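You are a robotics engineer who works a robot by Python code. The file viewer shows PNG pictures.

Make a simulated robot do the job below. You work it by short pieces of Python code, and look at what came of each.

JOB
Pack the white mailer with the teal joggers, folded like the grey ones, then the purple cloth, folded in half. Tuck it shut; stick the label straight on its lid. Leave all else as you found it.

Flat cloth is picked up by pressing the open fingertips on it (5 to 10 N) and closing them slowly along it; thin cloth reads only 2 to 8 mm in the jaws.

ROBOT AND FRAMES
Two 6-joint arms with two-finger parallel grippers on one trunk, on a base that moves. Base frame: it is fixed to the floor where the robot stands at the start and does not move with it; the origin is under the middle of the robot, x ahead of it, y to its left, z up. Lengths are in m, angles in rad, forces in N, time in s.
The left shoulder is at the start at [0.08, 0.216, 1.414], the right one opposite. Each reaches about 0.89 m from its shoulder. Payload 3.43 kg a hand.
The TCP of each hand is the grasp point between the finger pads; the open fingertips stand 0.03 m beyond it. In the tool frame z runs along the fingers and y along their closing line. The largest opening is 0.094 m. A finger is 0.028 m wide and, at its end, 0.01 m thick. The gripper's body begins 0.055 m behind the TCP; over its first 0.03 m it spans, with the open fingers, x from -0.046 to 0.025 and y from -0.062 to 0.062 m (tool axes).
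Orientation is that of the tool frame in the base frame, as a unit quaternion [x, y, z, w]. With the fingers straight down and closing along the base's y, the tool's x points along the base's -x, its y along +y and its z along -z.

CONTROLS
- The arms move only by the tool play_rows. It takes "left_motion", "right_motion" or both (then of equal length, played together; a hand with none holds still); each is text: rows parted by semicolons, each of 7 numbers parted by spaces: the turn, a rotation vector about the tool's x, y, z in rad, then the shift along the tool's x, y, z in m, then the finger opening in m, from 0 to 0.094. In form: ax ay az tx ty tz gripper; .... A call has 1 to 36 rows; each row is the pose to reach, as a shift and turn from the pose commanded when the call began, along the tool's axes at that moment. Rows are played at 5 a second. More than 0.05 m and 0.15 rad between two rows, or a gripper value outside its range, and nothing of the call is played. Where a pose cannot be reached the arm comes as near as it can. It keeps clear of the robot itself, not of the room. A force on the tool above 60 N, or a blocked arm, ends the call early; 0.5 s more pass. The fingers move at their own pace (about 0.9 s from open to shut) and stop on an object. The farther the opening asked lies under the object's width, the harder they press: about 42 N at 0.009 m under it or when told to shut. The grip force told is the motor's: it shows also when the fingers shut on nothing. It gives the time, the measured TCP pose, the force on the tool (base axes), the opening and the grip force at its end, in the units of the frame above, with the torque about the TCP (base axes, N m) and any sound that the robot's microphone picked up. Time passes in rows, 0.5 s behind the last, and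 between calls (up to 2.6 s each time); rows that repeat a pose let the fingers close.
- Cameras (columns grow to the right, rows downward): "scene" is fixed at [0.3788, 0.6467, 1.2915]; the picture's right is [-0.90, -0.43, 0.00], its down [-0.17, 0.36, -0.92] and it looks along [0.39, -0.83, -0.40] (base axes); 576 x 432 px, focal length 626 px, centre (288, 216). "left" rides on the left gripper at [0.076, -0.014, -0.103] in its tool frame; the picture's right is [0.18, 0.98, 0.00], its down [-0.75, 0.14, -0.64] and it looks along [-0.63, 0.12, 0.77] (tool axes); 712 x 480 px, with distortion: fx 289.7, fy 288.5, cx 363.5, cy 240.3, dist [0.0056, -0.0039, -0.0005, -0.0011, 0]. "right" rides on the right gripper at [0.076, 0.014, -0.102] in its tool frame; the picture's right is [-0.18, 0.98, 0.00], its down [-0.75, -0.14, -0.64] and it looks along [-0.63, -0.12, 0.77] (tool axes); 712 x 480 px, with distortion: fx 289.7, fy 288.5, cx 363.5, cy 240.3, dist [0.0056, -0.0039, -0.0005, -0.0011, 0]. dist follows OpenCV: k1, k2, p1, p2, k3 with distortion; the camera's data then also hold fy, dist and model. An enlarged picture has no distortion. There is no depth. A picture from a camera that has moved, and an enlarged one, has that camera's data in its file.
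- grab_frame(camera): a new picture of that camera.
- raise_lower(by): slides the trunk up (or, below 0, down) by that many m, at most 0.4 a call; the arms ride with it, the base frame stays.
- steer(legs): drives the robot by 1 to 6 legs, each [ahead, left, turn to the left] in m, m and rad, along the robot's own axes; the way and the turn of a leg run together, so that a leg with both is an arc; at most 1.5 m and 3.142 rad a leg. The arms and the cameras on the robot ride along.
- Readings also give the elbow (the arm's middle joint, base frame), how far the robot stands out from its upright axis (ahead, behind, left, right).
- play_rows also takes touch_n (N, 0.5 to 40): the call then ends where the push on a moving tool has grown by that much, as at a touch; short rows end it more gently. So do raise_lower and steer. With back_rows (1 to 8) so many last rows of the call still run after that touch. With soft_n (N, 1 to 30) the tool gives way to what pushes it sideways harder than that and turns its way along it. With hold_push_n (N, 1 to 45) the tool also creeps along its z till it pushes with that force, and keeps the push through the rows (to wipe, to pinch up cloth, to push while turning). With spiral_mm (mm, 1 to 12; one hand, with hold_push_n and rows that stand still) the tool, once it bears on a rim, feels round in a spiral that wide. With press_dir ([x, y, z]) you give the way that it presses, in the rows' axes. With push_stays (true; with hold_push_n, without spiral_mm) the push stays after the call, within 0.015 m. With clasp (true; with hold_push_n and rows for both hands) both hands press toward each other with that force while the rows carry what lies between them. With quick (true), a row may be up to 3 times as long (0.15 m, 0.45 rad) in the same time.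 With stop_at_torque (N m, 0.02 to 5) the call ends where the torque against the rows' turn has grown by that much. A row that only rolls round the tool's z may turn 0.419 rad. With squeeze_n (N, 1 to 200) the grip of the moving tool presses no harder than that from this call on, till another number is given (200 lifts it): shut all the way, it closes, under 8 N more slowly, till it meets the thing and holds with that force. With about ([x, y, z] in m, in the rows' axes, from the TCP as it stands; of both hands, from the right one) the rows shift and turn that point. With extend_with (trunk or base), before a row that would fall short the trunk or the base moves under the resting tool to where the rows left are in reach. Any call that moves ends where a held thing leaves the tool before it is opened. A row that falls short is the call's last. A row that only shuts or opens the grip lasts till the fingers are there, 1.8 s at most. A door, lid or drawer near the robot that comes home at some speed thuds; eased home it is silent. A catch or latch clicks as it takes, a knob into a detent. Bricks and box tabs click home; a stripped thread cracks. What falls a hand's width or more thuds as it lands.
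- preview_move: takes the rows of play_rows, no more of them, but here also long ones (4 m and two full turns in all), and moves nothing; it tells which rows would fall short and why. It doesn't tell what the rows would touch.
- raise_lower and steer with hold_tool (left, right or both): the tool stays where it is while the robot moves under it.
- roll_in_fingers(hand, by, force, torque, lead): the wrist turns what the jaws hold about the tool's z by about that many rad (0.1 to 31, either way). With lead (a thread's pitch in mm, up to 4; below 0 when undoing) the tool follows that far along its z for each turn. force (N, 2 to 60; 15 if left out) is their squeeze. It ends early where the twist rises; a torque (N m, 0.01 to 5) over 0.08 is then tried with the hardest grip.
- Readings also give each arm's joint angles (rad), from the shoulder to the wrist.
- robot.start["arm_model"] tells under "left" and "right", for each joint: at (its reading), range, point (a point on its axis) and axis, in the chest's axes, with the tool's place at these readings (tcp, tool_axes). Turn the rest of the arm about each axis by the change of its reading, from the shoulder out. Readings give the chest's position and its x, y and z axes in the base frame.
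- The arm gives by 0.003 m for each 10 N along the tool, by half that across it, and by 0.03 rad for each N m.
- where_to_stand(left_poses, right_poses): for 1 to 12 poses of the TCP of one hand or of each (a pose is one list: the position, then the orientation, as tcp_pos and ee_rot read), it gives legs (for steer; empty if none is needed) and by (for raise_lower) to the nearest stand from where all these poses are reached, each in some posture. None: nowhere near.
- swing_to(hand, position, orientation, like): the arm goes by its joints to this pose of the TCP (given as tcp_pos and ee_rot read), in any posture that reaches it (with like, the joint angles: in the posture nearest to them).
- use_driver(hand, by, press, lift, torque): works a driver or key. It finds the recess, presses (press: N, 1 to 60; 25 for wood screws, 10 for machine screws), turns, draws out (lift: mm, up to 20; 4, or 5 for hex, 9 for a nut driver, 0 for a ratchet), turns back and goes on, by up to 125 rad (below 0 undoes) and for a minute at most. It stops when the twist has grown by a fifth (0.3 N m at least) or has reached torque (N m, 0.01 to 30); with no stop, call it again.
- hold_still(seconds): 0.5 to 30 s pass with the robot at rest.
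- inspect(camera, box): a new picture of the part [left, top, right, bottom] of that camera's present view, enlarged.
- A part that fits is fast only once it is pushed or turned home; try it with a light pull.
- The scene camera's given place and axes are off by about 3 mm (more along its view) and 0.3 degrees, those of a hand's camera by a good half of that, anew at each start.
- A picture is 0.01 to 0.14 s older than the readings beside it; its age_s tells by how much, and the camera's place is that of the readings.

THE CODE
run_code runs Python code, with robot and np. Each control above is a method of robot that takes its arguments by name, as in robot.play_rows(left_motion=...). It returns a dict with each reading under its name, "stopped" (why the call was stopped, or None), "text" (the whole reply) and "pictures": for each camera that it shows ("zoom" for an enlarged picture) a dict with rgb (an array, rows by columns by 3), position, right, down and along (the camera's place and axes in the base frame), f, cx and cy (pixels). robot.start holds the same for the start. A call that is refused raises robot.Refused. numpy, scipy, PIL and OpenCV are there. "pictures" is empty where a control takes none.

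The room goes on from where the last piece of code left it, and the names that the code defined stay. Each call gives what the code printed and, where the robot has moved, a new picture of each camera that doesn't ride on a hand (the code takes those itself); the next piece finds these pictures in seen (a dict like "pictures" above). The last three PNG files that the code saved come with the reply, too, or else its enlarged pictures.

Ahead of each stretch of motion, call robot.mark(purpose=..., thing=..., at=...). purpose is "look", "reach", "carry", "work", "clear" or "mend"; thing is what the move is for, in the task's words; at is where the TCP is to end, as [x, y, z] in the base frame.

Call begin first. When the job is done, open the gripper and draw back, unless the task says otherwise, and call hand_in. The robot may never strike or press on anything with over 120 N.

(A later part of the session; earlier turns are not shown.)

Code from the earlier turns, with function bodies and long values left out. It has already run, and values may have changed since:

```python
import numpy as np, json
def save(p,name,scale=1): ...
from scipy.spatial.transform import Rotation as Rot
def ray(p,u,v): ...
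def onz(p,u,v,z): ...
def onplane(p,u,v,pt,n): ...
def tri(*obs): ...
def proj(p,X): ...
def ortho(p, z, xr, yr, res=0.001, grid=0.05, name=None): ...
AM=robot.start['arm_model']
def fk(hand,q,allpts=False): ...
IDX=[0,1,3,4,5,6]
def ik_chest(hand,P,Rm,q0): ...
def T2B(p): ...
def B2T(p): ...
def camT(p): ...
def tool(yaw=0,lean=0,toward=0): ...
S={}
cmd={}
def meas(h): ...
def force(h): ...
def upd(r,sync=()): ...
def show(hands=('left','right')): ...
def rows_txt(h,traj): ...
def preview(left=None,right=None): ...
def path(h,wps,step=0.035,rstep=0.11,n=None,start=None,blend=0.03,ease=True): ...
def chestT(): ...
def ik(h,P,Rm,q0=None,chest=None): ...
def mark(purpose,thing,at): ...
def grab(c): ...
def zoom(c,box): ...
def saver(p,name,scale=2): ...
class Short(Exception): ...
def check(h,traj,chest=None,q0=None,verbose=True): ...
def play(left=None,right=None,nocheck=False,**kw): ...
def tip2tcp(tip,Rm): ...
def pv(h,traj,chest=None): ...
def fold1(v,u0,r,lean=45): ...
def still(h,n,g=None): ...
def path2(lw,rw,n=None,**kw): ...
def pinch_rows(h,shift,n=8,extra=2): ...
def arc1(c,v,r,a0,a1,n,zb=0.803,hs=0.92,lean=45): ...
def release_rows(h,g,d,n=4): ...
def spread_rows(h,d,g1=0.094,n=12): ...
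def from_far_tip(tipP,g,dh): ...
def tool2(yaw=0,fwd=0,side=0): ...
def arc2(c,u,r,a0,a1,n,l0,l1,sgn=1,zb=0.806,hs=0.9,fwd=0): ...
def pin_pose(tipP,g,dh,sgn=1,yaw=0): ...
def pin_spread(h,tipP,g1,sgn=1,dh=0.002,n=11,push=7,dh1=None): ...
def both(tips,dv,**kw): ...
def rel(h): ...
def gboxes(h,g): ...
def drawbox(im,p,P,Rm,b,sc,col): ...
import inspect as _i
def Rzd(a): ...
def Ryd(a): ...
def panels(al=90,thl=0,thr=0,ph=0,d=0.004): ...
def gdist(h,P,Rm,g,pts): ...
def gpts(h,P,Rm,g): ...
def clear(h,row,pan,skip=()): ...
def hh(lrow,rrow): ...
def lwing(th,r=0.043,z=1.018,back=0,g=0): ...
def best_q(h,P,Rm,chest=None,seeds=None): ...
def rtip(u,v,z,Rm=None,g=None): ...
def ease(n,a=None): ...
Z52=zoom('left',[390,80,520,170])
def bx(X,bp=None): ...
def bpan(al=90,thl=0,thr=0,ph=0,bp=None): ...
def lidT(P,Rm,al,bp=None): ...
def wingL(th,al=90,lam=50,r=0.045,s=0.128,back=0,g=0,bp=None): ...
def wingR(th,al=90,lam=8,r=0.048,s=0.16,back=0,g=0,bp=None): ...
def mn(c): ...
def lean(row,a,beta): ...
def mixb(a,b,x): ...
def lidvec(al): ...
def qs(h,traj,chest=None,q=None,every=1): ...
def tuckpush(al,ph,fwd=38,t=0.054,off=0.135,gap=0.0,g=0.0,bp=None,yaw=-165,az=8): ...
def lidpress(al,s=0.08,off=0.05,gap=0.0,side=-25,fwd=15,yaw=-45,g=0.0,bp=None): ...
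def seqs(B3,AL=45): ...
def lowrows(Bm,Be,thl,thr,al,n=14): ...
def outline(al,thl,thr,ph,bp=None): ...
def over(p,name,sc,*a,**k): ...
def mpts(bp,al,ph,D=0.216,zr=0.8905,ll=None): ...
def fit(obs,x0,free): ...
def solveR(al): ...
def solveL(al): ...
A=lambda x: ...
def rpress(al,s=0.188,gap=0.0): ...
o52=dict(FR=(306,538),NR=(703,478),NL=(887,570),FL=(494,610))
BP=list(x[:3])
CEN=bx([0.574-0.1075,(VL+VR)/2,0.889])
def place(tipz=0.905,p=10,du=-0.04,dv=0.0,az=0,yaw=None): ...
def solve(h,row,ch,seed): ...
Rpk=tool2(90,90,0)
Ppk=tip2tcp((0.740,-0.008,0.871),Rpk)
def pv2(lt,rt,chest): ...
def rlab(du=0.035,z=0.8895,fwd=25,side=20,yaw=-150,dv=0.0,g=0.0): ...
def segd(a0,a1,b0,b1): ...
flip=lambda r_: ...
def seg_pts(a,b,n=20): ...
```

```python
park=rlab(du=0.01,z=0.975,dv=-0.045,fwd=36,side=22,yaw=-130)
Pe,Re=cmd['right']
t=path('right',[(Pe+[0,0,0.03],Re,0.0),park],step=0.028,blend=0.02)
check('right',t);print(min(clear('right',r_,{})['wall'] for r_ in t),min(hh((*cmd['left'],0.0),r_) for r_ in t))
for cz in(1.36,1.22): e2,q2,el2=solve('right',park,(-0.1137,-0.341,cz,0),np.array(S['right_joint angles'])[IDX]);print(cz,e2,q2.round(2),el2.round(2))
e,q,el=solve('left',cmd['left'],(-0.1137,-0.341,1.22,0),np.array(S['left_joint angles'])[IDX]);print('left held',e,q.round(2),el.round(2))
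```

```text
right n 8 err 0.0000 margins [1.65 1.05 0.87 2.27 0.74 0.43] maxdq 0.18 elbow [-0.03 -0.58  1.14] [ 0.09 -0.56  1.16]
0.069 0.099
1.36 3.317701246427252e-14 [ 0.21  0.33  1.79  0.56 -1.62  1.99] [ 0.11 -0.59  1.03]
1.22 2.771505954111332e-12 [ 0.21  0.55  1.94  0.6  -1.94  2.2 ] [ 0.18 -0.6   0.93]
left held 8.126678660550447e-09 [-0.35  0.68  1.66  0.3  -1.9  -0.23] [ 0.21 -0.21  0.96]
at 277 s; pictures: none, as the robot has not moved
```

```python
park=rlab(du=0.01,z=0.965,dv=-0.045,fwd=42,side=22,yaw=-130)
t=path('right',[(Pe+[0,0,0.03],Re,0.0),park],step=0.028,blend=0.02)
mark('clear',"mailer's lid",park[0]);r=play(right=t)
S70=grab('scene');R70=grab('right');save(S70,'s.png',2);save(R70,'r.png',1.5);Z70=zoom('scene',[300,260,440,365]);save(Z70,'z.png',1.5)
```

```text
>> ["right joints allow a turn about the tool's z of: [1.222, -4.538]"]
right P [ 0.4979 -0.5594  0.9961] dcmd [-0.0005 -0.0005 -0.0006] dR 0.003 z [ 0.57  0.44 -0.69] y [ 0.8  -0.5   0.34] F [-0.1 -1.3  1.4] gap 0.0 23.3 q [ 0.23  0.19  1.44  0.66 -1.14  1.65]
t 279.0 stopped None chest [-0.1135 -0.341   1.5032] hdg 0.1 {}
at 279 s; pictures: scene, s.png, r.png, z.png
```

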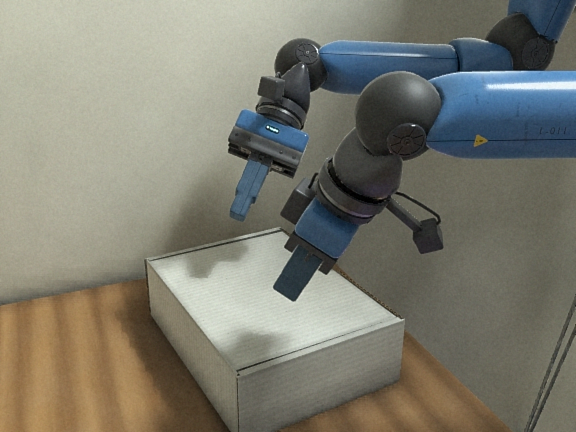

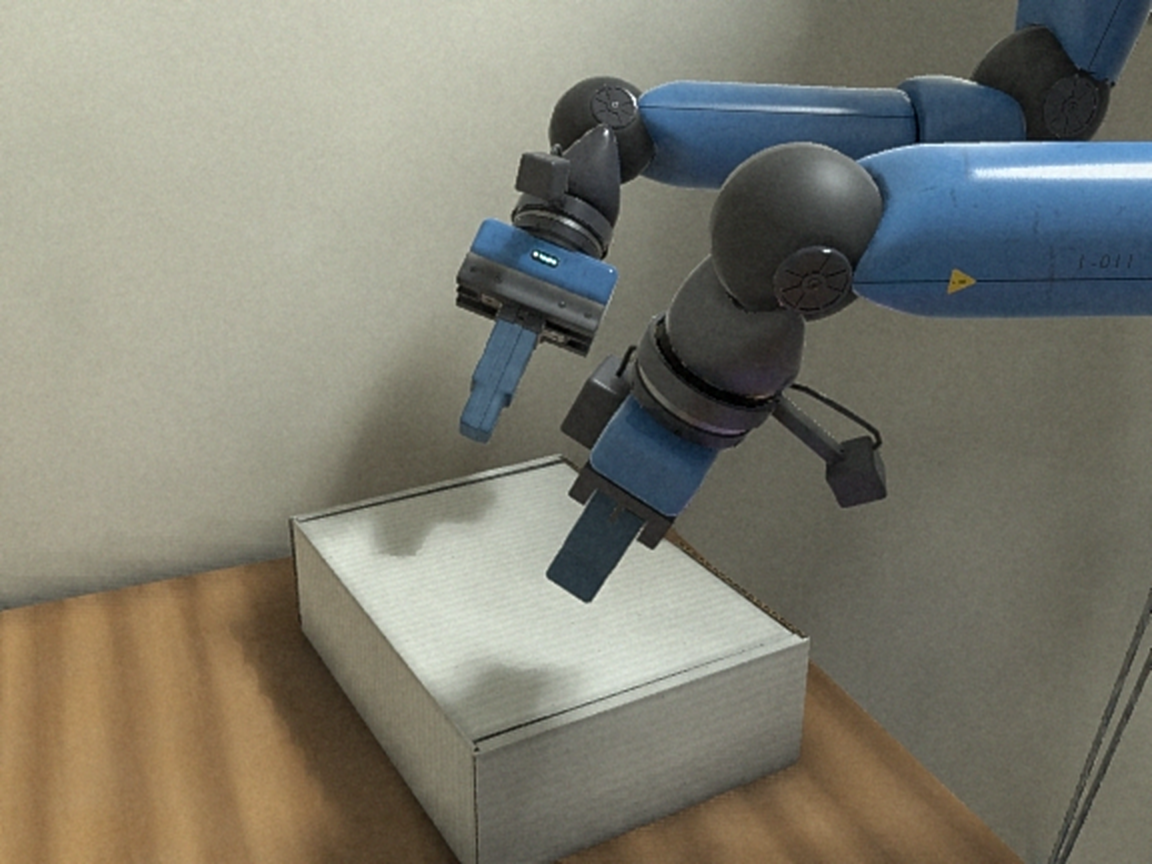

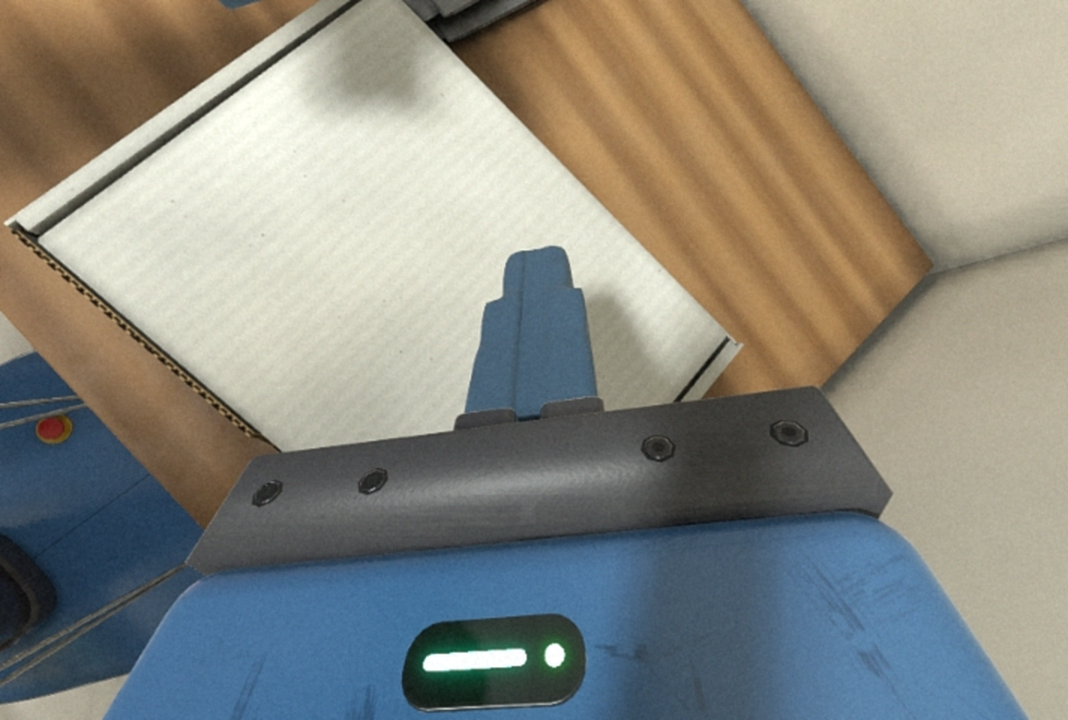

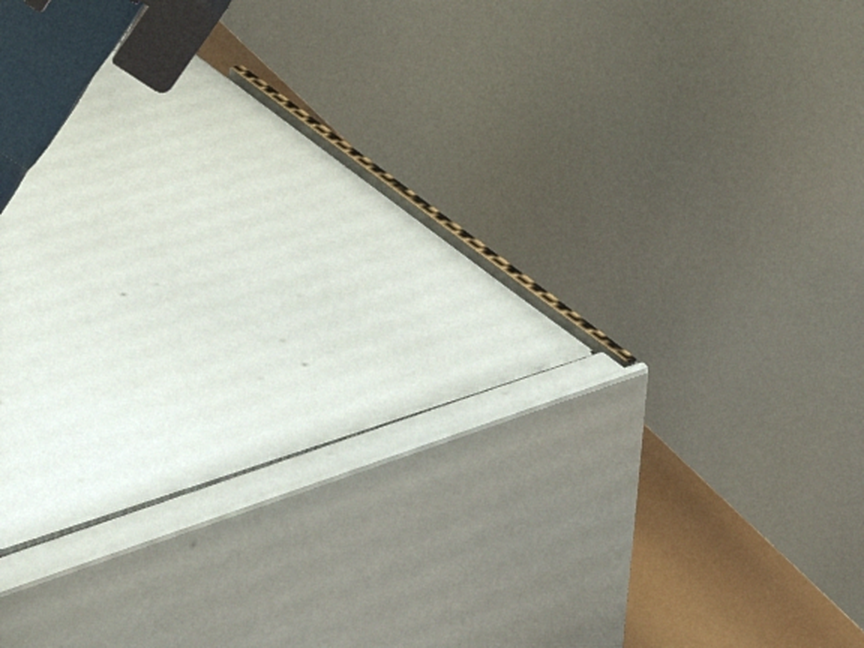

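```python
AZ=-15
Rpk=Rzd(AZ)@tool2(90,90,0);Ppk=tip2tcp((0.737,-0.008,0.871),Rpk)
mark('reach','label',Ppk)
r=robot.raise_lower(by=-0.28,hold_tool='both');upd(r,('left','right'));show()
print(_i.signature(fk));o=fk('left',S['left_joint angles']);print(type(o),[np.shape(x_) for x_ in o])
```

```text
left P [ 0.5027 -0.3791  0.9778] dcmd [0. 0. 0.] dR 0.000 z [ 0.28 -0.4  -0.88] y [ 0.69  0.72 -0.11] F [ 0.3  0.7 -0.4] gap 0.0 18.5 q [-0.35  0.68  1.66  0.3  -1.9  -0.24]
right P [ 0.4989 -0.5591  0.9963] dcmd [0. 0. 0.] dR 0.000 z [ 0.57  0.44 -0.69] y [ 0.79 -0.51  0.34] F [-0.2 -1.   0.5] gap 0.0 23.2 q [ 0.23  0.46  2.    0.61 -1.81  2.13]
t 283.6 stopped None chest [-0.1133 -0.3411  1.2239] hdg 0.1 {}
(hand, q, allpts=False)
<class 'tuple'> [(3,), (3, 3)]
at 284 s; pictures: scene
```

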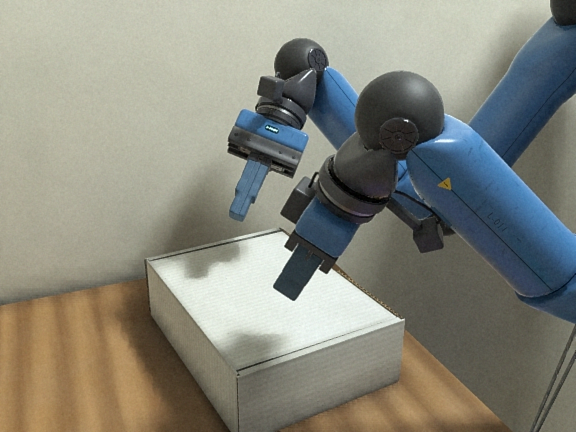

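```python
def fkT(h,q6):
    q=np.zeros(7);q[IDX]=q6;cp,cr=chestT();P,Rm=fk(h,q);return cp+cr@P,cr@Rm
def chn(): cp,cr=chestT();return (*cp,np.degrees(np.arctan2(cr[1,0],cr[0,0])))
def jpath(h,qlist,n,g0,g1,end=None,w=None):
    from scipy.interpolate import CubicSpline,PchipInterpolator
    qq=np.array([np.array(S[h+'_joint angles'])[IDX]]+list(qlist));d=np.r_[0,np.cumsum(np.abs(np.diff(qq,axis=0)).max(1))] if w is None else np.array(w,float)
    f=PchipInterpolator(d/d[-1],qq) if len(qq)>2 else (lambda x:qq[0]+(qq[1]-qq[0])*x)
    P0,R0_=fkT(h,qq[0]);dP=cmd[h][0]-P0;dR=Rot.from_matrix(cmd[h][1]@R0_.T).as_rotvec()
    P1,R1_=fkT(h,qq[-1]);dP1=np.zeros(3) if end is None else end[0]-P1;dR1=np.zeros(3) if end is None else Rot.from_matrix(end[1]@R1_.T).as_rotvec()
    out=[]
    for x in ease(n):
        P,Rm=fkT(h,f(x));out.append((P+dP*(1-x)+dP1*x,Rot.from_rotvec(dR*(1-x)+dR1*x).as_matrix()@Rm,g0+(g1-g0)*x))
    return out
def steps(h,t):
    a=[(*cmd[h],0)]+t
    return round(max(np.linalg.norm(x[0]-y[0]) for x,y in zip(a,a[1:])),3),round(max(np.linalg.norm(Rot.from_matrix(x[1]@y[1].T).as_rotvec()) for x,y in zip(a,a[1:])),3)
view=(np.array([0.635,0.012,0.915]),Ryd(12)@Rpk,0.03)
for row in(view,(Ppk-0.05*Rpk[:,2],Rpk),(Ppk,Rpk),(Ppk+[-0.12,0,0.005],Rpk)):
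    e,q,el=solve('left',row,chn(),[0.3,0.6,1.0,1.6,-0.5,0]);print('%.4f'%e,q.round(2),el.round(3))
e,qv,el=solve('left',view,chn(),[0.3,0.6,1.0,1.6,-0.5,0])
t=jpath('left',[qv],22,0.0,0.03,end=view);print(steps('left',t))
for r_ in t[::2]: g_=gpts('left',*r_);print(r_[0].round(3),'low %.3f'%g_[:,2].min(),hh(r_,(*cmd['right'],0.0)))
print(robot.preview_move(left_motion=rows_txt('left',t))['text'])
```

```text
0.0000 [ 0.38  0.46  1.35  1.   -0.78  0.64] [ 0.148 -0.054  0.916]
0.0000 [ 0.36  0.54  0.95  1.68 -0.63 -0.13] [ 0.17  -0.048  0.932]
0.0000 [ 0.31  0.75  0.58  1.93 -0.62 -0.43] [ 0.227 -0.042  0.984]
0.0000 [ 0.39  0.3   1.35  1.47 -0.66  0.13] [ 0.097 -0.072  0.888]
(np.float64(0.028), np.float64(0.115))
[ 0.506 -0.377  0.977] low 0.943 0.129
[ 0.527 -0.357  0.968] low 0.934 0.15
[ 0.55  -0.332  0.96 ] low 0.925 0.18
[ 0.572 -0.304  0.953] low 0.918 0.214
[ 0.591 -0.271  0.947] low 0.912 0.246
[ 0.608 -0.235  0.943] low 0.907 0.284
[ 0.622 -0.194  0.938] low 0.903 0.319
[ 0.633 -0.148  0.934] low 0.899 0.345
[ 0.639 -0.098  0.929] low 0.893 0.379
[ 0.64  -0.045  0.923] low 0.883 0.419
[0.636 0.005 0.916] low 0.874 0.459
every row is in reach
at 284 s; pictures: scene
```

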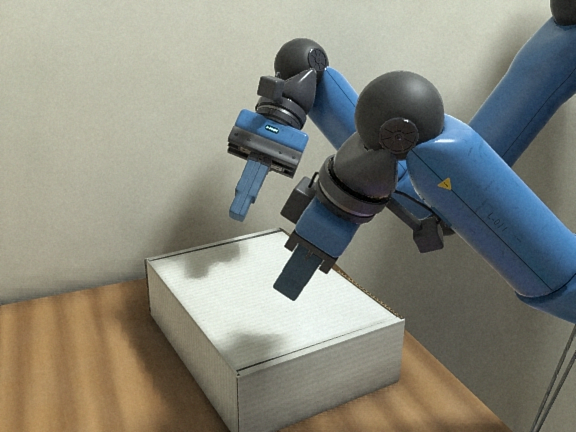

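```python
mark('reach','label',view[0]);r=play(left=t)
L71=grab('left');save(L71,'l.png',1.5)
c=proj(L71,np.array([[0.724,-0.046,0.871],[0.724,0.03,0.871],[0.84,-0.04,0.871],[0.84,0.035,0.871]]));print(c.round(0))
x0,y0=c.min(0)-25;x1,y1=c.max(0)+25
Z71=zoom('left',[int(x0),int(y0),int(x1),int(y1)]);save(Z71,'z.png',1.5);print(Z71['rgb'].shape)
```

```text
>> ["left joints allow a turn about the tool's z of: [3.665, -2.269]"]
left P [0.6336 0.012  0.914 ] dcmd [-0.0014 -0.     -0.001 ] dR 0.004 z [ 0.94 -0.26 -0.2 ] y [-0.21  0.   -0.98] F [-0.5 -2.6 -3.6] gap 0.028 0.0 q [ 0.38  0.46  1.35  0.99 -0.78  0.65]
t 288.4 stopped None chest [-0.1135 -0.3412  1.2239] hdg 0.1 {}
[[406.  97.]
 [383. 203.]
 [361. 101.]
 [350. 173.]]
(481, 712, 3)
at 288 s; pictures: scene, l.png, z.png
```

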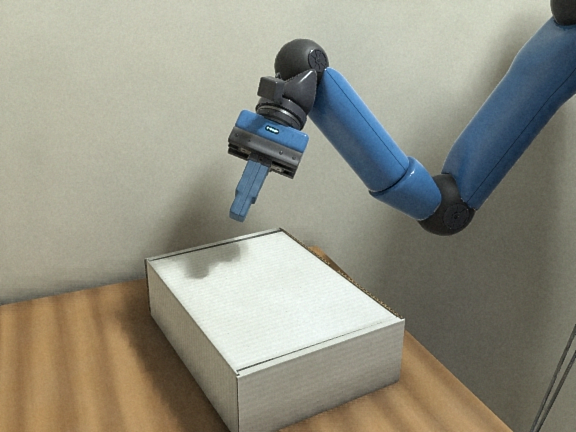

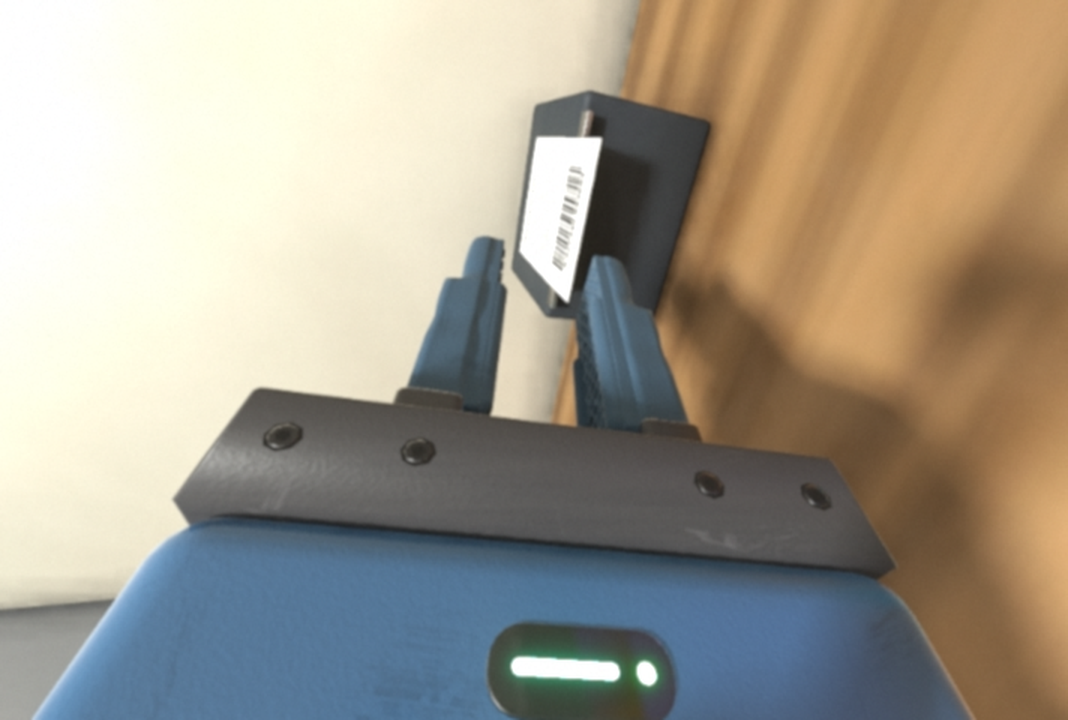

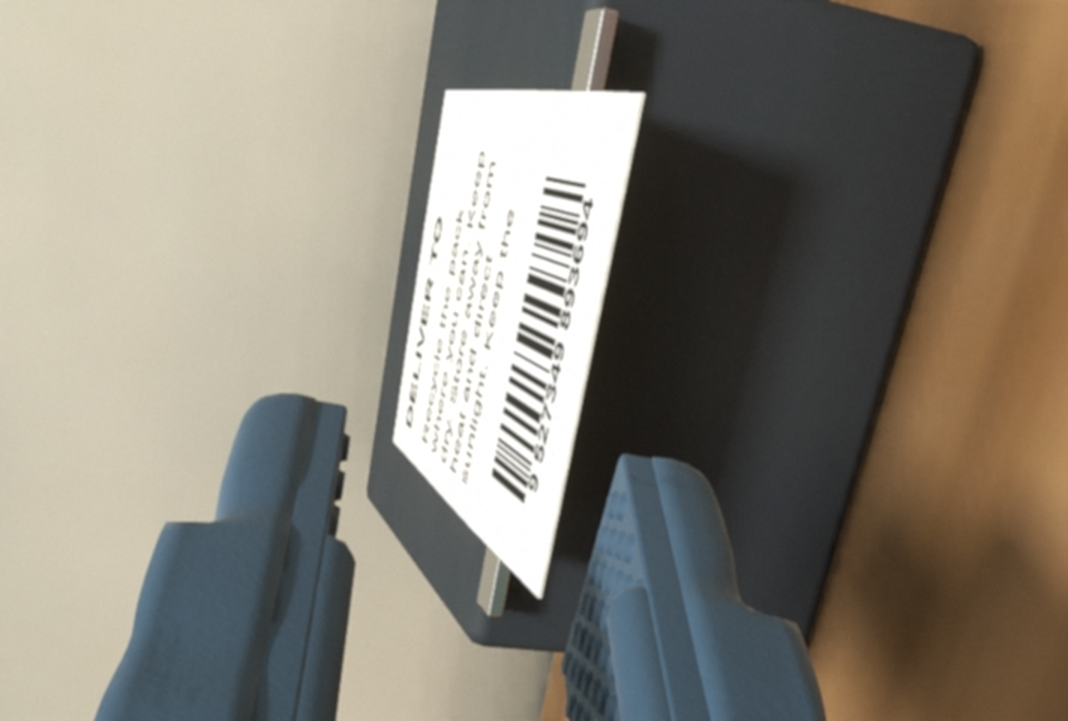

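```python
px=lambda x_,y_,s=1.5:((x_+0.5)/s-0.5,(y_+0.5)/s-0.5)
o71=dict(FR=(444,90),NR=(645,93),NL=(541,599),FL=(393,441))
LC={}
for k in o71:
    X,rs=tri((Z71,*px(*o71[k])),(Z52,*px(*o52[k])));LC[k]=X;print(k,X.round(4),rs, 'on z .872',onz(Z71,*px(*o71[k]),0.872).round(4),onz(Z52,*px(*o52[k]),0.872).round(4))
print('bar R front top',tri((Z71,*px(606,9)),(Z52,*px(577,477))),'bar L',onz(Z71,*px(488,614),0.871).round(4),'bar back',onz(Z71,*px(586,11),0.871).round(4))
print('bottom NR',onz(Z71,*px(982,47),0.8).round(4))
for a,b in(('NR','NL'),('FR','FL'),('NR','FR'),('NL','FL')):
    d=LC[b]-LC[a];print(a,b,np.linalg.norm(d).round(4),np.degrees(np.arctan2(d[1],d[0])).round(2))
```

```text
FR [ 0.834  -0.0479  0.8753] [0.0028, 0.0028] on z .872 [ 0.8596 -0.0486  0.872 ] [ 0.8348 -0.0467  0.872 ]
NR [ 0.7215 -0.0484  0.8735] [0.0024, 0.0024] on z .872 [ 0.7321 -0.0488  0.872 ] [ 0.7192 -0.0506  0.872 ]
NL [0.7213 0.0279 0.8735] [0.0022, 0.0022] on z .872 [0.7313 0.031  0.872 ] [0.7193 0.0257 0.872 ]
FL [0.8325 0.0273 0.875 ] [0.0028, 0.0028] on z .872 [0.8568 0.0325 0.872 ] [0.8328 0.028  0.872 ]
bar R front top (array([ 0.7451, -0.06  ,  0.8737]), [0.0024, 0.0024]) bar L [0.7606 0.0443 0.871 ] bar back [ 0.7702 -0.0615  0.871 ]
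bottom NR [ 0.7601 -0.0694  0.8   ]
NR NL 0.0763 90.17
FR FL 0.0753 91.1
NR FR 0.1125 0.24
NL FL 0.1113 -0.3
at 288 s; pictures: none, as the robot has not moved
```

```python
P,Rm=meas('left');g=S['left_finger_gap']
print('finger corners model',((proj(Z71,P+np.array([[0.014,-g/2,0.03],[0.014,g/2,0.03]])@Rm.T)+0.5)*1.5-0.5).round(0),'seen (346,406) (623,455)')
Ppk=tip2tcp((0.7365,-0.0095,0.8745),Rpk)
t=path('left',[(Ppk-0.04*Rpk[:,2],Rpk,0.022),(Ppk,Rpk,0.016)],step=0.016,blend=0.012)
check('left',t);txt=robot.preview_move(left_motion=rows_txt('left',t))['text'];print(txt)
if 'short' not in txt:
    mark('reach','label',Ppk);r=play(left=t)
    L72=grab('left');save(L72,'l.png',1.5);Z72=zoom('left',[290,70,440,220]);save(Z72,'z.png',1.5)
```

```text
finger corners model [[369. 415.]
 [626. 460.]] seen (346,406) (623,455)
left n 8 err 0.0000 margins [1.49 1.43 0.58 0.97 1.25 2.41] maxdq 0.24 elbow [ 0.15 -0.05  0.92] [ 0.22 -0.04  0.98]
every row is in reach
>> ["left joints allow a turn about the tool's z of: [2.618, -3.316]"]
left P [ 0.7065 -0.0011  0.874 ] dcmd [-0.0011  0.0007 -0.0005] dR 0.004 z [ 0.97 -0.26  0.  ] y [ 0.  0. -1.] F [-2.2  0.8 -4.7] gap 0.017 0.0 q [ 0.31  0.73  0.63  1.89 -0.61 -0.39]
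t 290.3 stopped None chest [-0.1133 -0.341   1.2239] hdg 0.2 {}
at 290 s; pictures: scene, l.png, z.png
```

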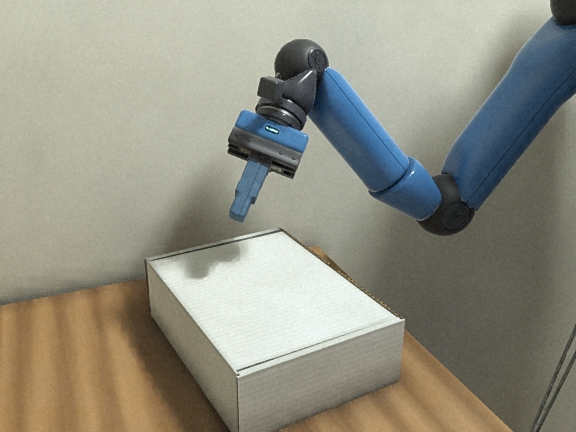

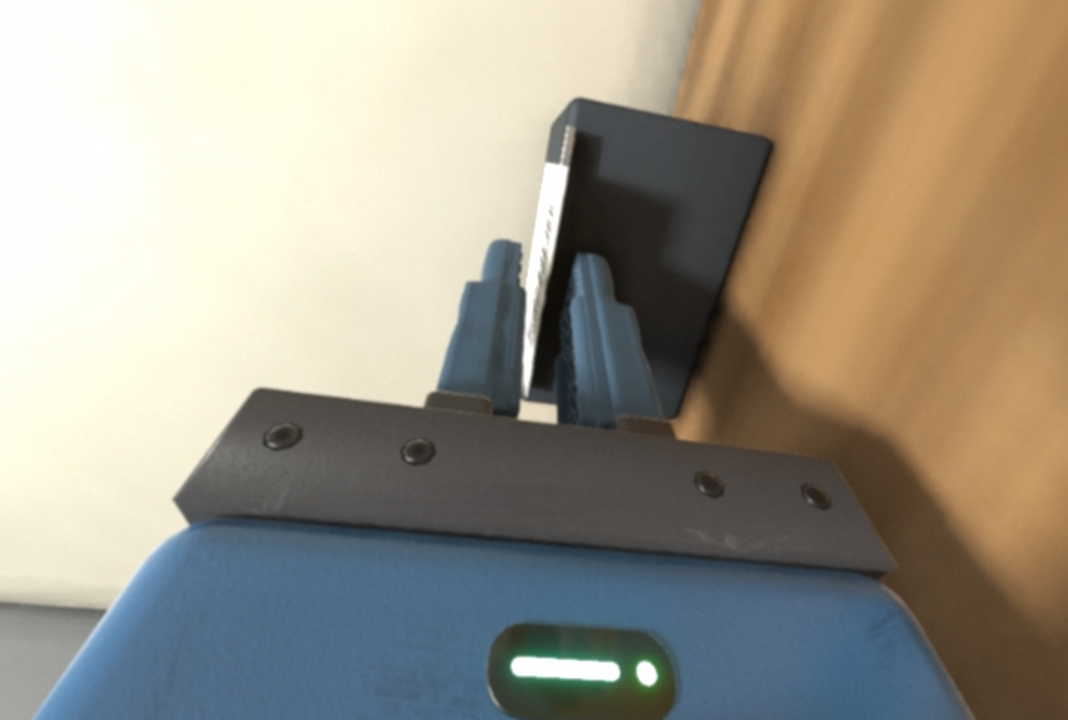

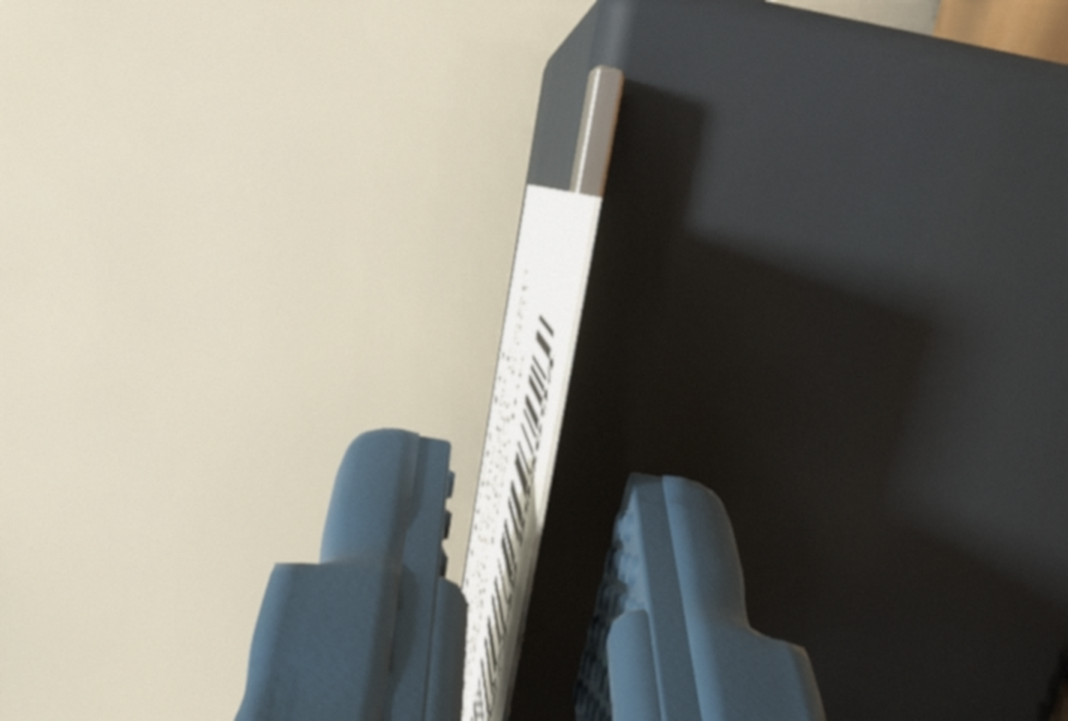

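```python
P,Rm=meas('left');g=S['left_finger_gap']
m=((proj(Z72,P+np.array([[0.014,-g/2,0.03],[0.014,g/2,0.03]])@Rm.T)+0.5)*1.5-0.5);print(m.round(0),'seen mid (540,458)',m.mean(0)-[540.5,458])
d=m.mean(0)-[540.5,458]
for k,uv in dict(NR=(602,197),FR=(527,183)).items(): print(k,tri((Z72,*px(*uv)),(Z71,*px(*o71[k]))))
print('NL',tri((L72,*px(528,399)),(Z71,*px(*o71['NL']))),'bar',tri((Z72,*px(608,68)),(Z71,*px(606,9))))
for u_ in(0.721,0.725):
  for uv in((602,197),(556,460),(524,640)):
    X=onplane(Z72,*px(uv[0]+d[0],uv[1]+d[1]),np.array([u_,0,0]),np.array([1.,0,0]));print(u_,X.round(4),'dz to finger middle %.4f'%(X[2]-(P+0.025*Rm[:,2])[2]))
```

```text
[[475. 451.]
 [637. 479.]] seen mid (540,458) [15.5229  7.0257]
NR (array([ 0.7235, -0.0481,  0.8753]), [0.0002, 0.0002])
FR (array([ 0.8398, -0.0476,  0.8767]), [0.0002, 0.0002])
NL (array([0.7219, 0.0285, 0.8752]), [0.0006, 0.0006]) bar (array([ 0.7498, -0.06  ,  0.8745]), [0.0002, 0.0002])
0.721 [ 0.721  -0.0475  0.874 ] dz to finger middle -0.0001
0.721 [ 0.721  -0.0244  0.8737] dz to finger middle -0.0004
0.721 [ 0.721  -0.0063  0.8735] dz to finger middle -0.0006
0.725 [ 0.725  -0.0475  0.8736] dz to finger middle -0.0005
0.725 [ 0.725  -0.0236  0.8732] dz to finger middle -0.0009
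0.725 [ 0.725 -0.005  0.873] dz to finger middle -0.0011
at 290 s; pictures: none, as the robot has not moved
```

```python
Pg=cmd['left'][0]+[0.003,0,-0.0004]
mark('reach','label',Pg)
r=play(left=[(Pg,Rpk,0.012),(Pg,Rpk,0.0),(Pg,Rpk,0.0)],squeeze_n=20)
L73=grab('left');GP=meas('left');f0=force('left').copy()
if S['left_finger_gap']<0.004:
    t=[(Pg+np.array([-0.02,0,0.002])*x,Rpk,0.0) for x in ease(5)]
    mark('carry','label',t[-1][0]);r=play(left=t,touch_n=14)
    print(force('left')-f0)
L74=grab('left');save(L73,'l0.png',1.5);save(L74,'l.png',1.5);Z74=zoom('left',[290,70,440,220]);save(Z74,'z.png',1.5)
```

```text
>> ['left_mean force: [-2.41, -1.65, -2.15]', 'right_mean force: [0.4, -0.78, 0.23]', "left joints allow a turn about the tool's z of: [2.618, -3.316]"]
left P [ 0.7094 -0.0011  0.8744] dcmd [-0.0012  0.0006  0.0003] dR 0.004 z [ 0.97 -0.26  0.  ] y [ 0.  0. -1.] F [-3.   0.7 -2.2] gap 0.0005 2.0 q [ 0.31  0.75  0.59  1.92 -0.62 -0.42]
t 295.8 stopped None chest [-0.1139 -0.341   1.2239] hdg 0.1 {}
>> ["left joints allow a turn about the tool's z of: [2.793, -3.142]"]
left P [ 0.6894 -0.0011  0.8754] dcmd [-0.0011  0.0007 -0.0007] dR 0.003 z [ 0.97 -0.26 -0.  ] y [ 0.  0. -1.] F [-2.2 -1.3 -5.6] gap 0.0005 1.6 q [ 0.32  0.64  0.8   1.77 -0.6  -0.24]
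t 297.4 stopped None chest [-0.1135 -0.341   1.2239] hdg 0.2 {}
[ 0.8181 -1.9547 -3.4   ]
at 297 s; pictures: scene, l0.png, l.png, z.png
```

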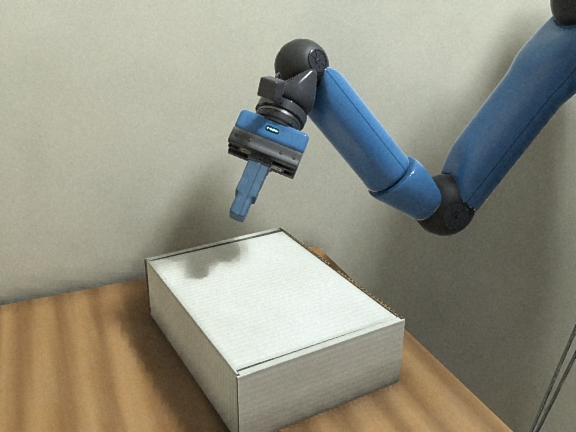

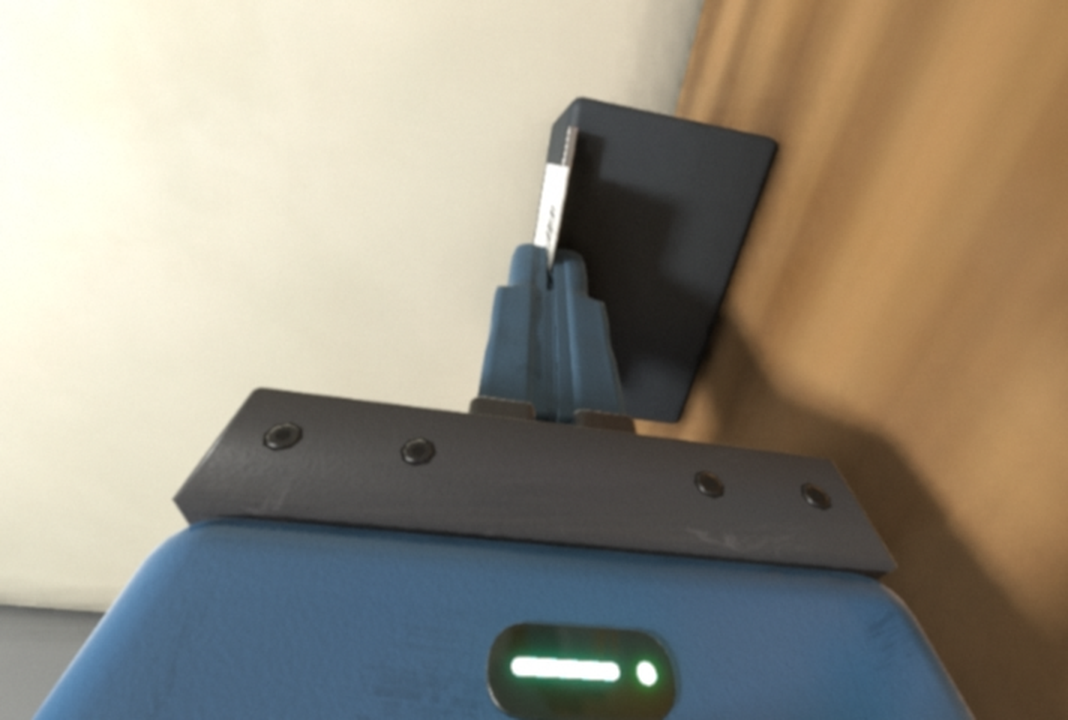

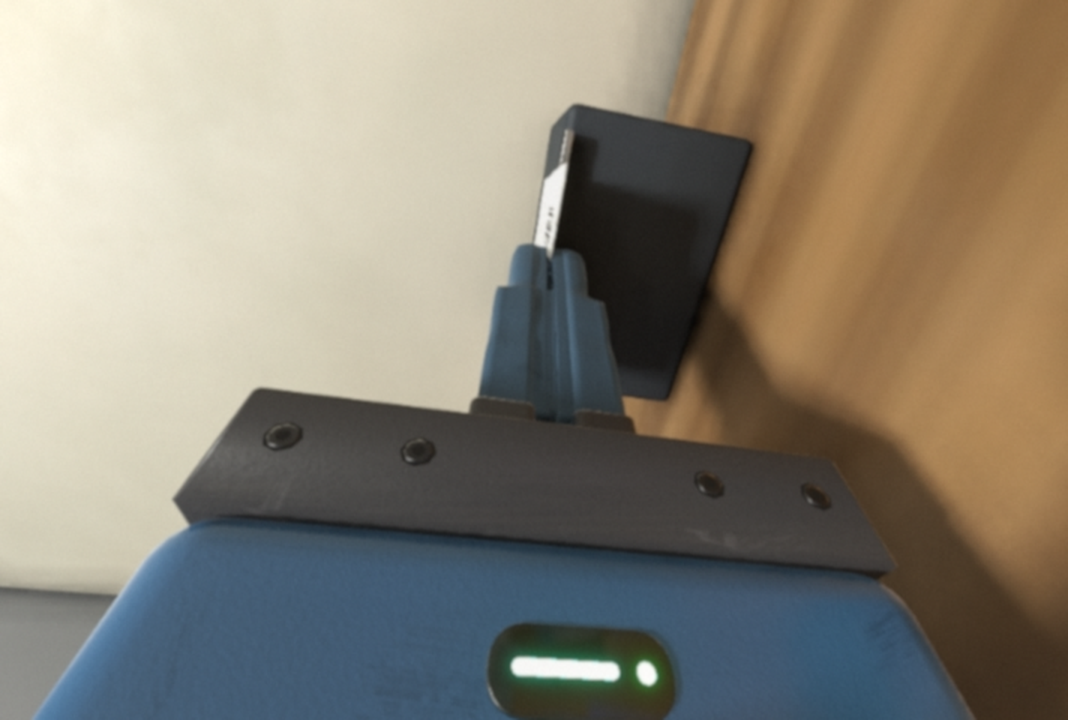

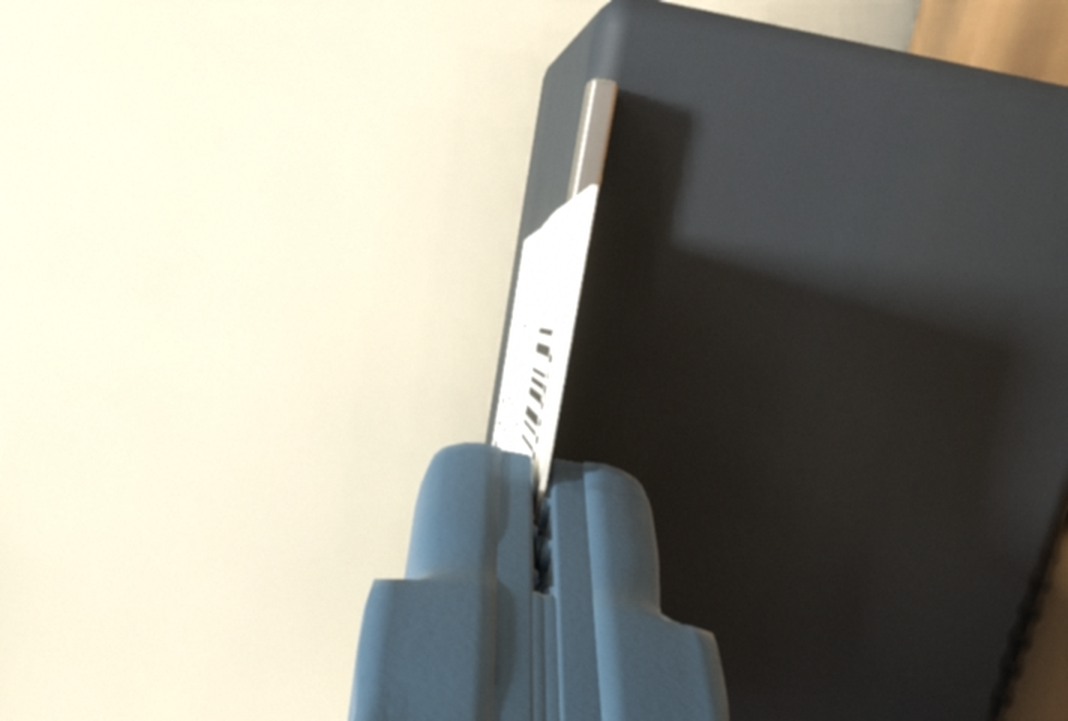

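```python
ZZ=zoom('left',[335,90,405,200]);save(ZZ,'z.png',1.5)
def bearing(p,uv):
    a=onplane(p,*uv,np.array([0.8,0,0]),np.array([1.,0,0]));c=np.array(p['position']);return c,(a-c)/np.linalg.norm((a-c)[:2])
for nm,p,uv in(('NR72',Z72,px(602,197)),('FR72',Z72,px(527,183)),('NR74',Z74,px(597,184)),('FR74',Z74,px(524,241)),('bar72',Z72,px(608,68)),('bar74',Z74,px(603,80))):
    c,d_=bearing(p,uv);print(nm,c.round(4),'az %.2f'%np.degrees(np.arctan2(d_[1],d_[0])),'slope %.4f'%d_[2],'v at u=.705/.722/.75/.82',[round(c[1]+(u_-c[0])*d_[1]/d_[0],4) for u_ in(0.705,0.722,0.75,0.82)])
P,Rm=meas('left')
for z_ in(0.03,0.025,0.02,0.015,0.01): print(z_,((proj(Z74,(P+Rm@np.array([0.014,0,z_]))[None])+0.5)*1.5-0.5-d).round(0))
```

```text
NR72 [ 0.5874 -0.0482  0.8883] az 0.16 slope -0.0962 v at u=.705/.722/.75/.82 [np.float64(-0.0479), np.float64(-0.0478), np.float64(-0.0478), np.float64(-0.0476)]
FR72 [ 0.5874 -0.0482  0.8883] az 0.18 slope -0.0461 v at u=.705/.722/.75/.82 [np.float64(-0.0478), np.float64(-0.0478), np.float64(-0.0477), np.float64(-0.0475)]
NR74 [ 0.5703 -0.048   0.8901] az -0.30 slope -0.0929 v at u=.705/.722/.75/.82 [np.float64(-0.0487), np.float64(-0.0488), np.float64(-0.049), np.float64(-0.0493)]
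FR74 [ 0.5703 -0.048   0.8901] az 2.13 slope -0.0517 v at u=.705/.722/.75/.82 [np.float64(-0.043), np.float64(-0.0424), np.float64(-0.0413), np.float64(-0.0387)]
bar72 [ 0.5874 -0.0482  0.8883] az -4.08 slope -0.0849 v at u=.705/.722/.75/.82 [np.float64(-0.0566), np.float64(-0.0578), np.float64(-0.0598), np.float64(-0.0648)]
bar74 [ 0.5703 -0.048   0.8901] az -3.72 slope -0.0847 v at u=.705/.722/.75/.82 [np.float64(-0.0568), np.float64(-0.0579), np.float64(-0.0597), np.float64(-0.0643)]
0.03 [[544. 458.]]
0.025 [[545. 480.]]
0.02 [[546. 504.]]
0.015 [[547. 529.]]
0.01 [[548. 555.]]
at 297 s; pictures: z.png
```

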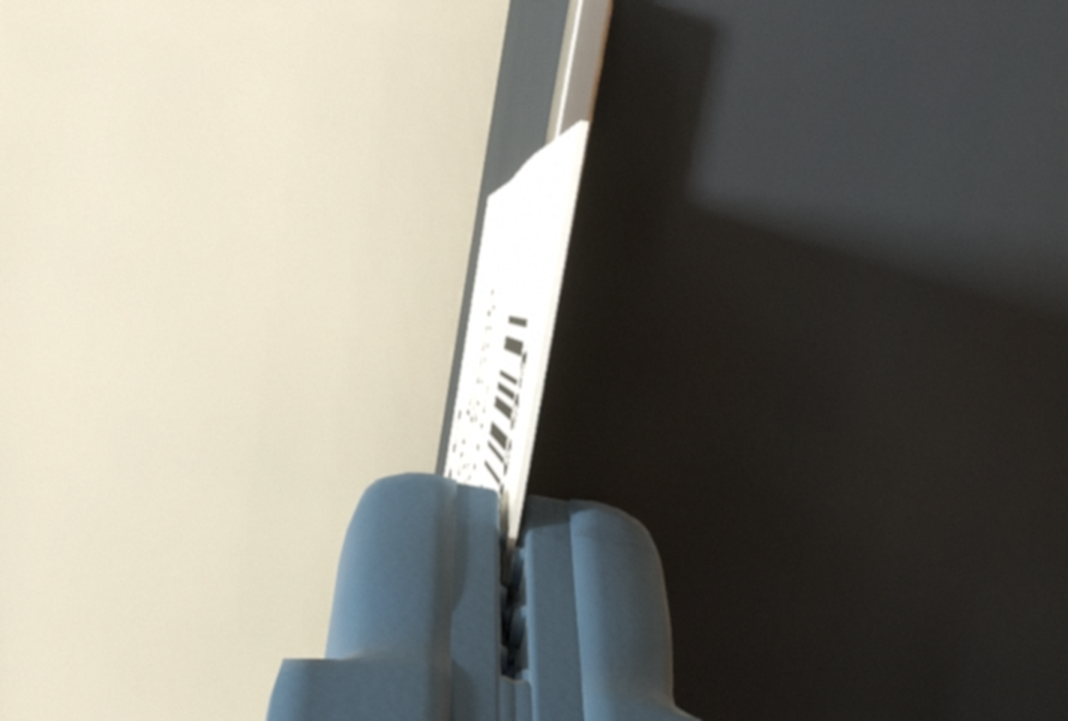

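```python
mark('mend','label',cmd['left'][0]);r=play(left=[(*cmd['left'],0.0)]*2,squeeze_n=200)
Z75=zoom('left',[335,90,405,200]);save(Z75,'z.png',1.5)
```

```text
>> ['left_mean force: [-0.31, -2.08, -5.6]', 'right_mean force: [0.28, -0.75, 0.09]', "left joints allow a turn about the tool's z of: [2.793, -3.142]"]
left P [ 0.6894 -0.0011  0.8756] dcmd [-0.0011  0.0007 -0.0005] dR 0.004 z [ 0.97 -0.26  0.  ] y [ 0.  0. -1.] F [-2.  -1.1 -5.6] gap 0.0005 1.9 q [ 0.32  0.64  0.8   1.77 -0.6  -0.24]
t 297.8 stopped None chest [-0.1136 -0.341   1.2239] hdg 0.2 {}
at 298 s; pictures: scene, z.png
```

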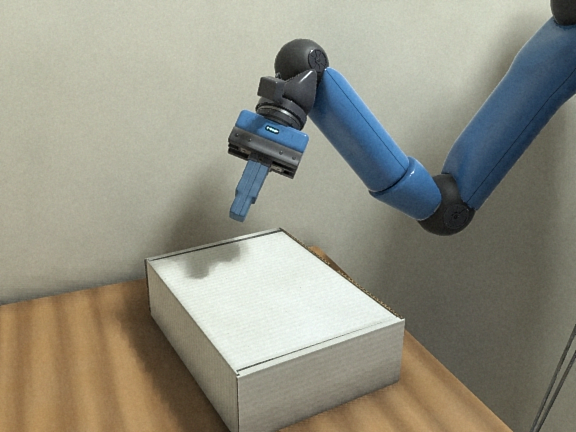

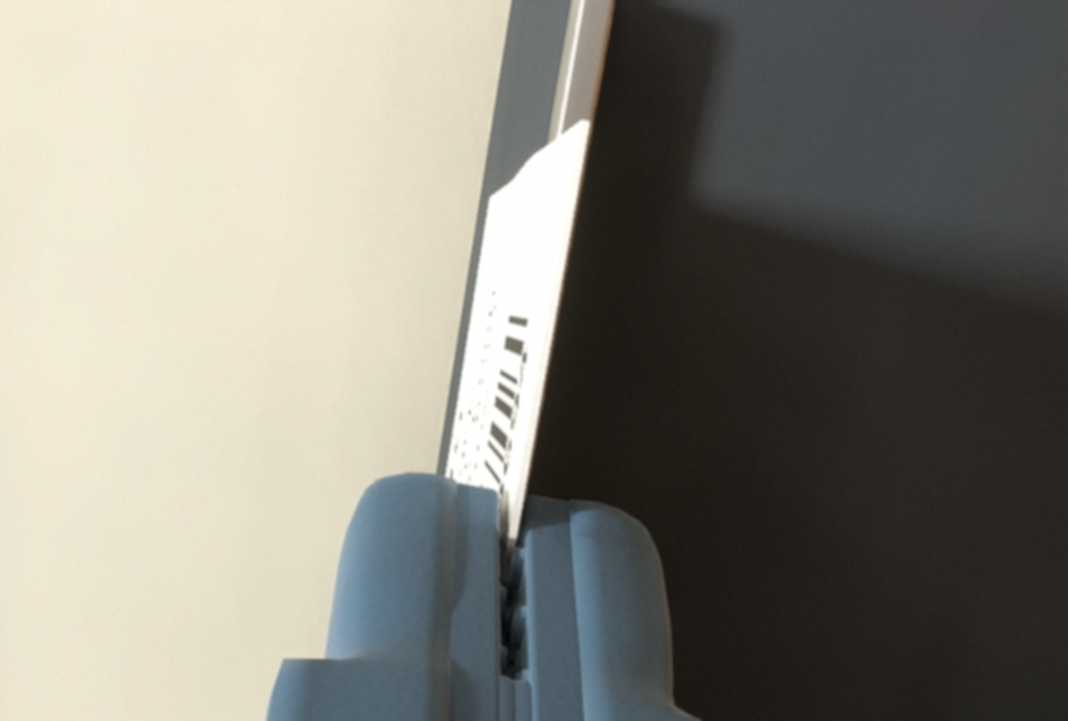

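```python
Pg=cmd['left'][0]+np.array([0.0015,0,-0.0008])
r=play(left=[(*cmd['left'],0.007),(Pg,Rpk,0.007),(Pg,Rpk,0.0),(Pg,Rpk,0.0)],squeeze_n=200)
Z76=zoom('left',[335,90,405,200]);save(Z76,'z.png',1.5)
```

```text
>> ['left_mean force: [-0.44, -0.39, -4.61]', 'right_mean force: [0.27, -0.76, 0.08]', "left joints allow a turn about the tool's z of: [2.793, -3.142]"]
left P [ 0.691  -0.0015  0.8747] dcmd [-0.001   0.0002 -0.0006] dR 0.003 z [ 0.97 -0.26 -0.  ] y [ 0.  0. -1.] F [-0.7  0.  -4.7] gap 0.0003 42.3 q [ 0.32  0.64  0.78  1.78 -0.6  -0.26]
t 299.6 stopped None chest [-0.1134 -0.3409  1.2239] hdg 0.1 {}
at 300 s; pictures: scene, z.png
```

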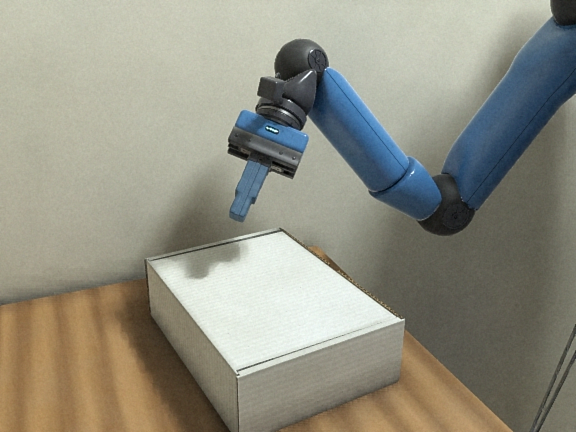

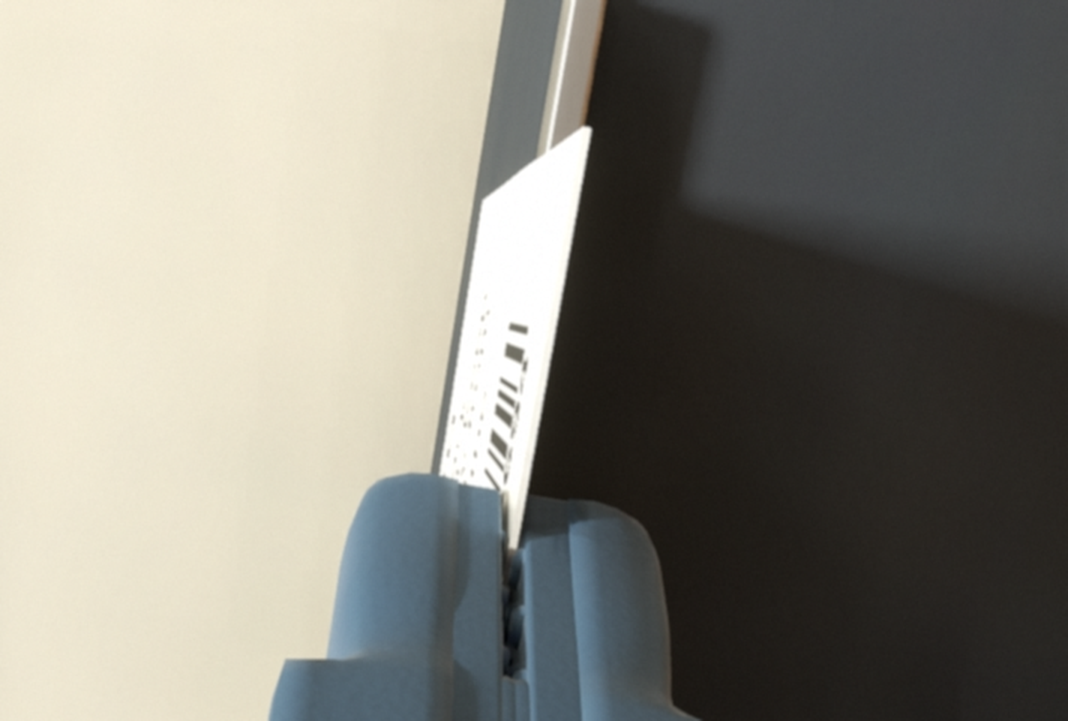

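```python
Pg=cmd['left'][0].copy()
t=path('left',[(Pg+[-0.04,-0.002,0.005],Rpk,0.0),(Pg+[-0.085,-0.008,0.045],Rpk,0.0)],step=0.011,blend=0.012)
mark('carry','label',t[-1][0]);r=play(left=t)
L77=grab('left');save(L77,'l.png',1.5);Z77=zoom('left',[290,70,440,220]);save(Z77,'z.png',1.5)
```

```text
>> ["left joints allow a turn about the tool's z of: [3.316, -2.618]"]
left P [ 0.6061 -0.0093  0.9197] dcmd [-0.0009  0.0004 -0.0006] dR 0.003 z [ 0.97 -0.26 -0.  ] y [ 0.  0. -1.] F [-1.6 -1.5 -5.4] gap 0.0003 41.7 q [ 0.36  0.34  1.43  1.31 -0.65  0.32]
t 302.1 stopped None chest [-0.1135 -0.341   1.2239] hdg 0.1 {}
at 302 s; pictures: scene, l.png, z.png
```

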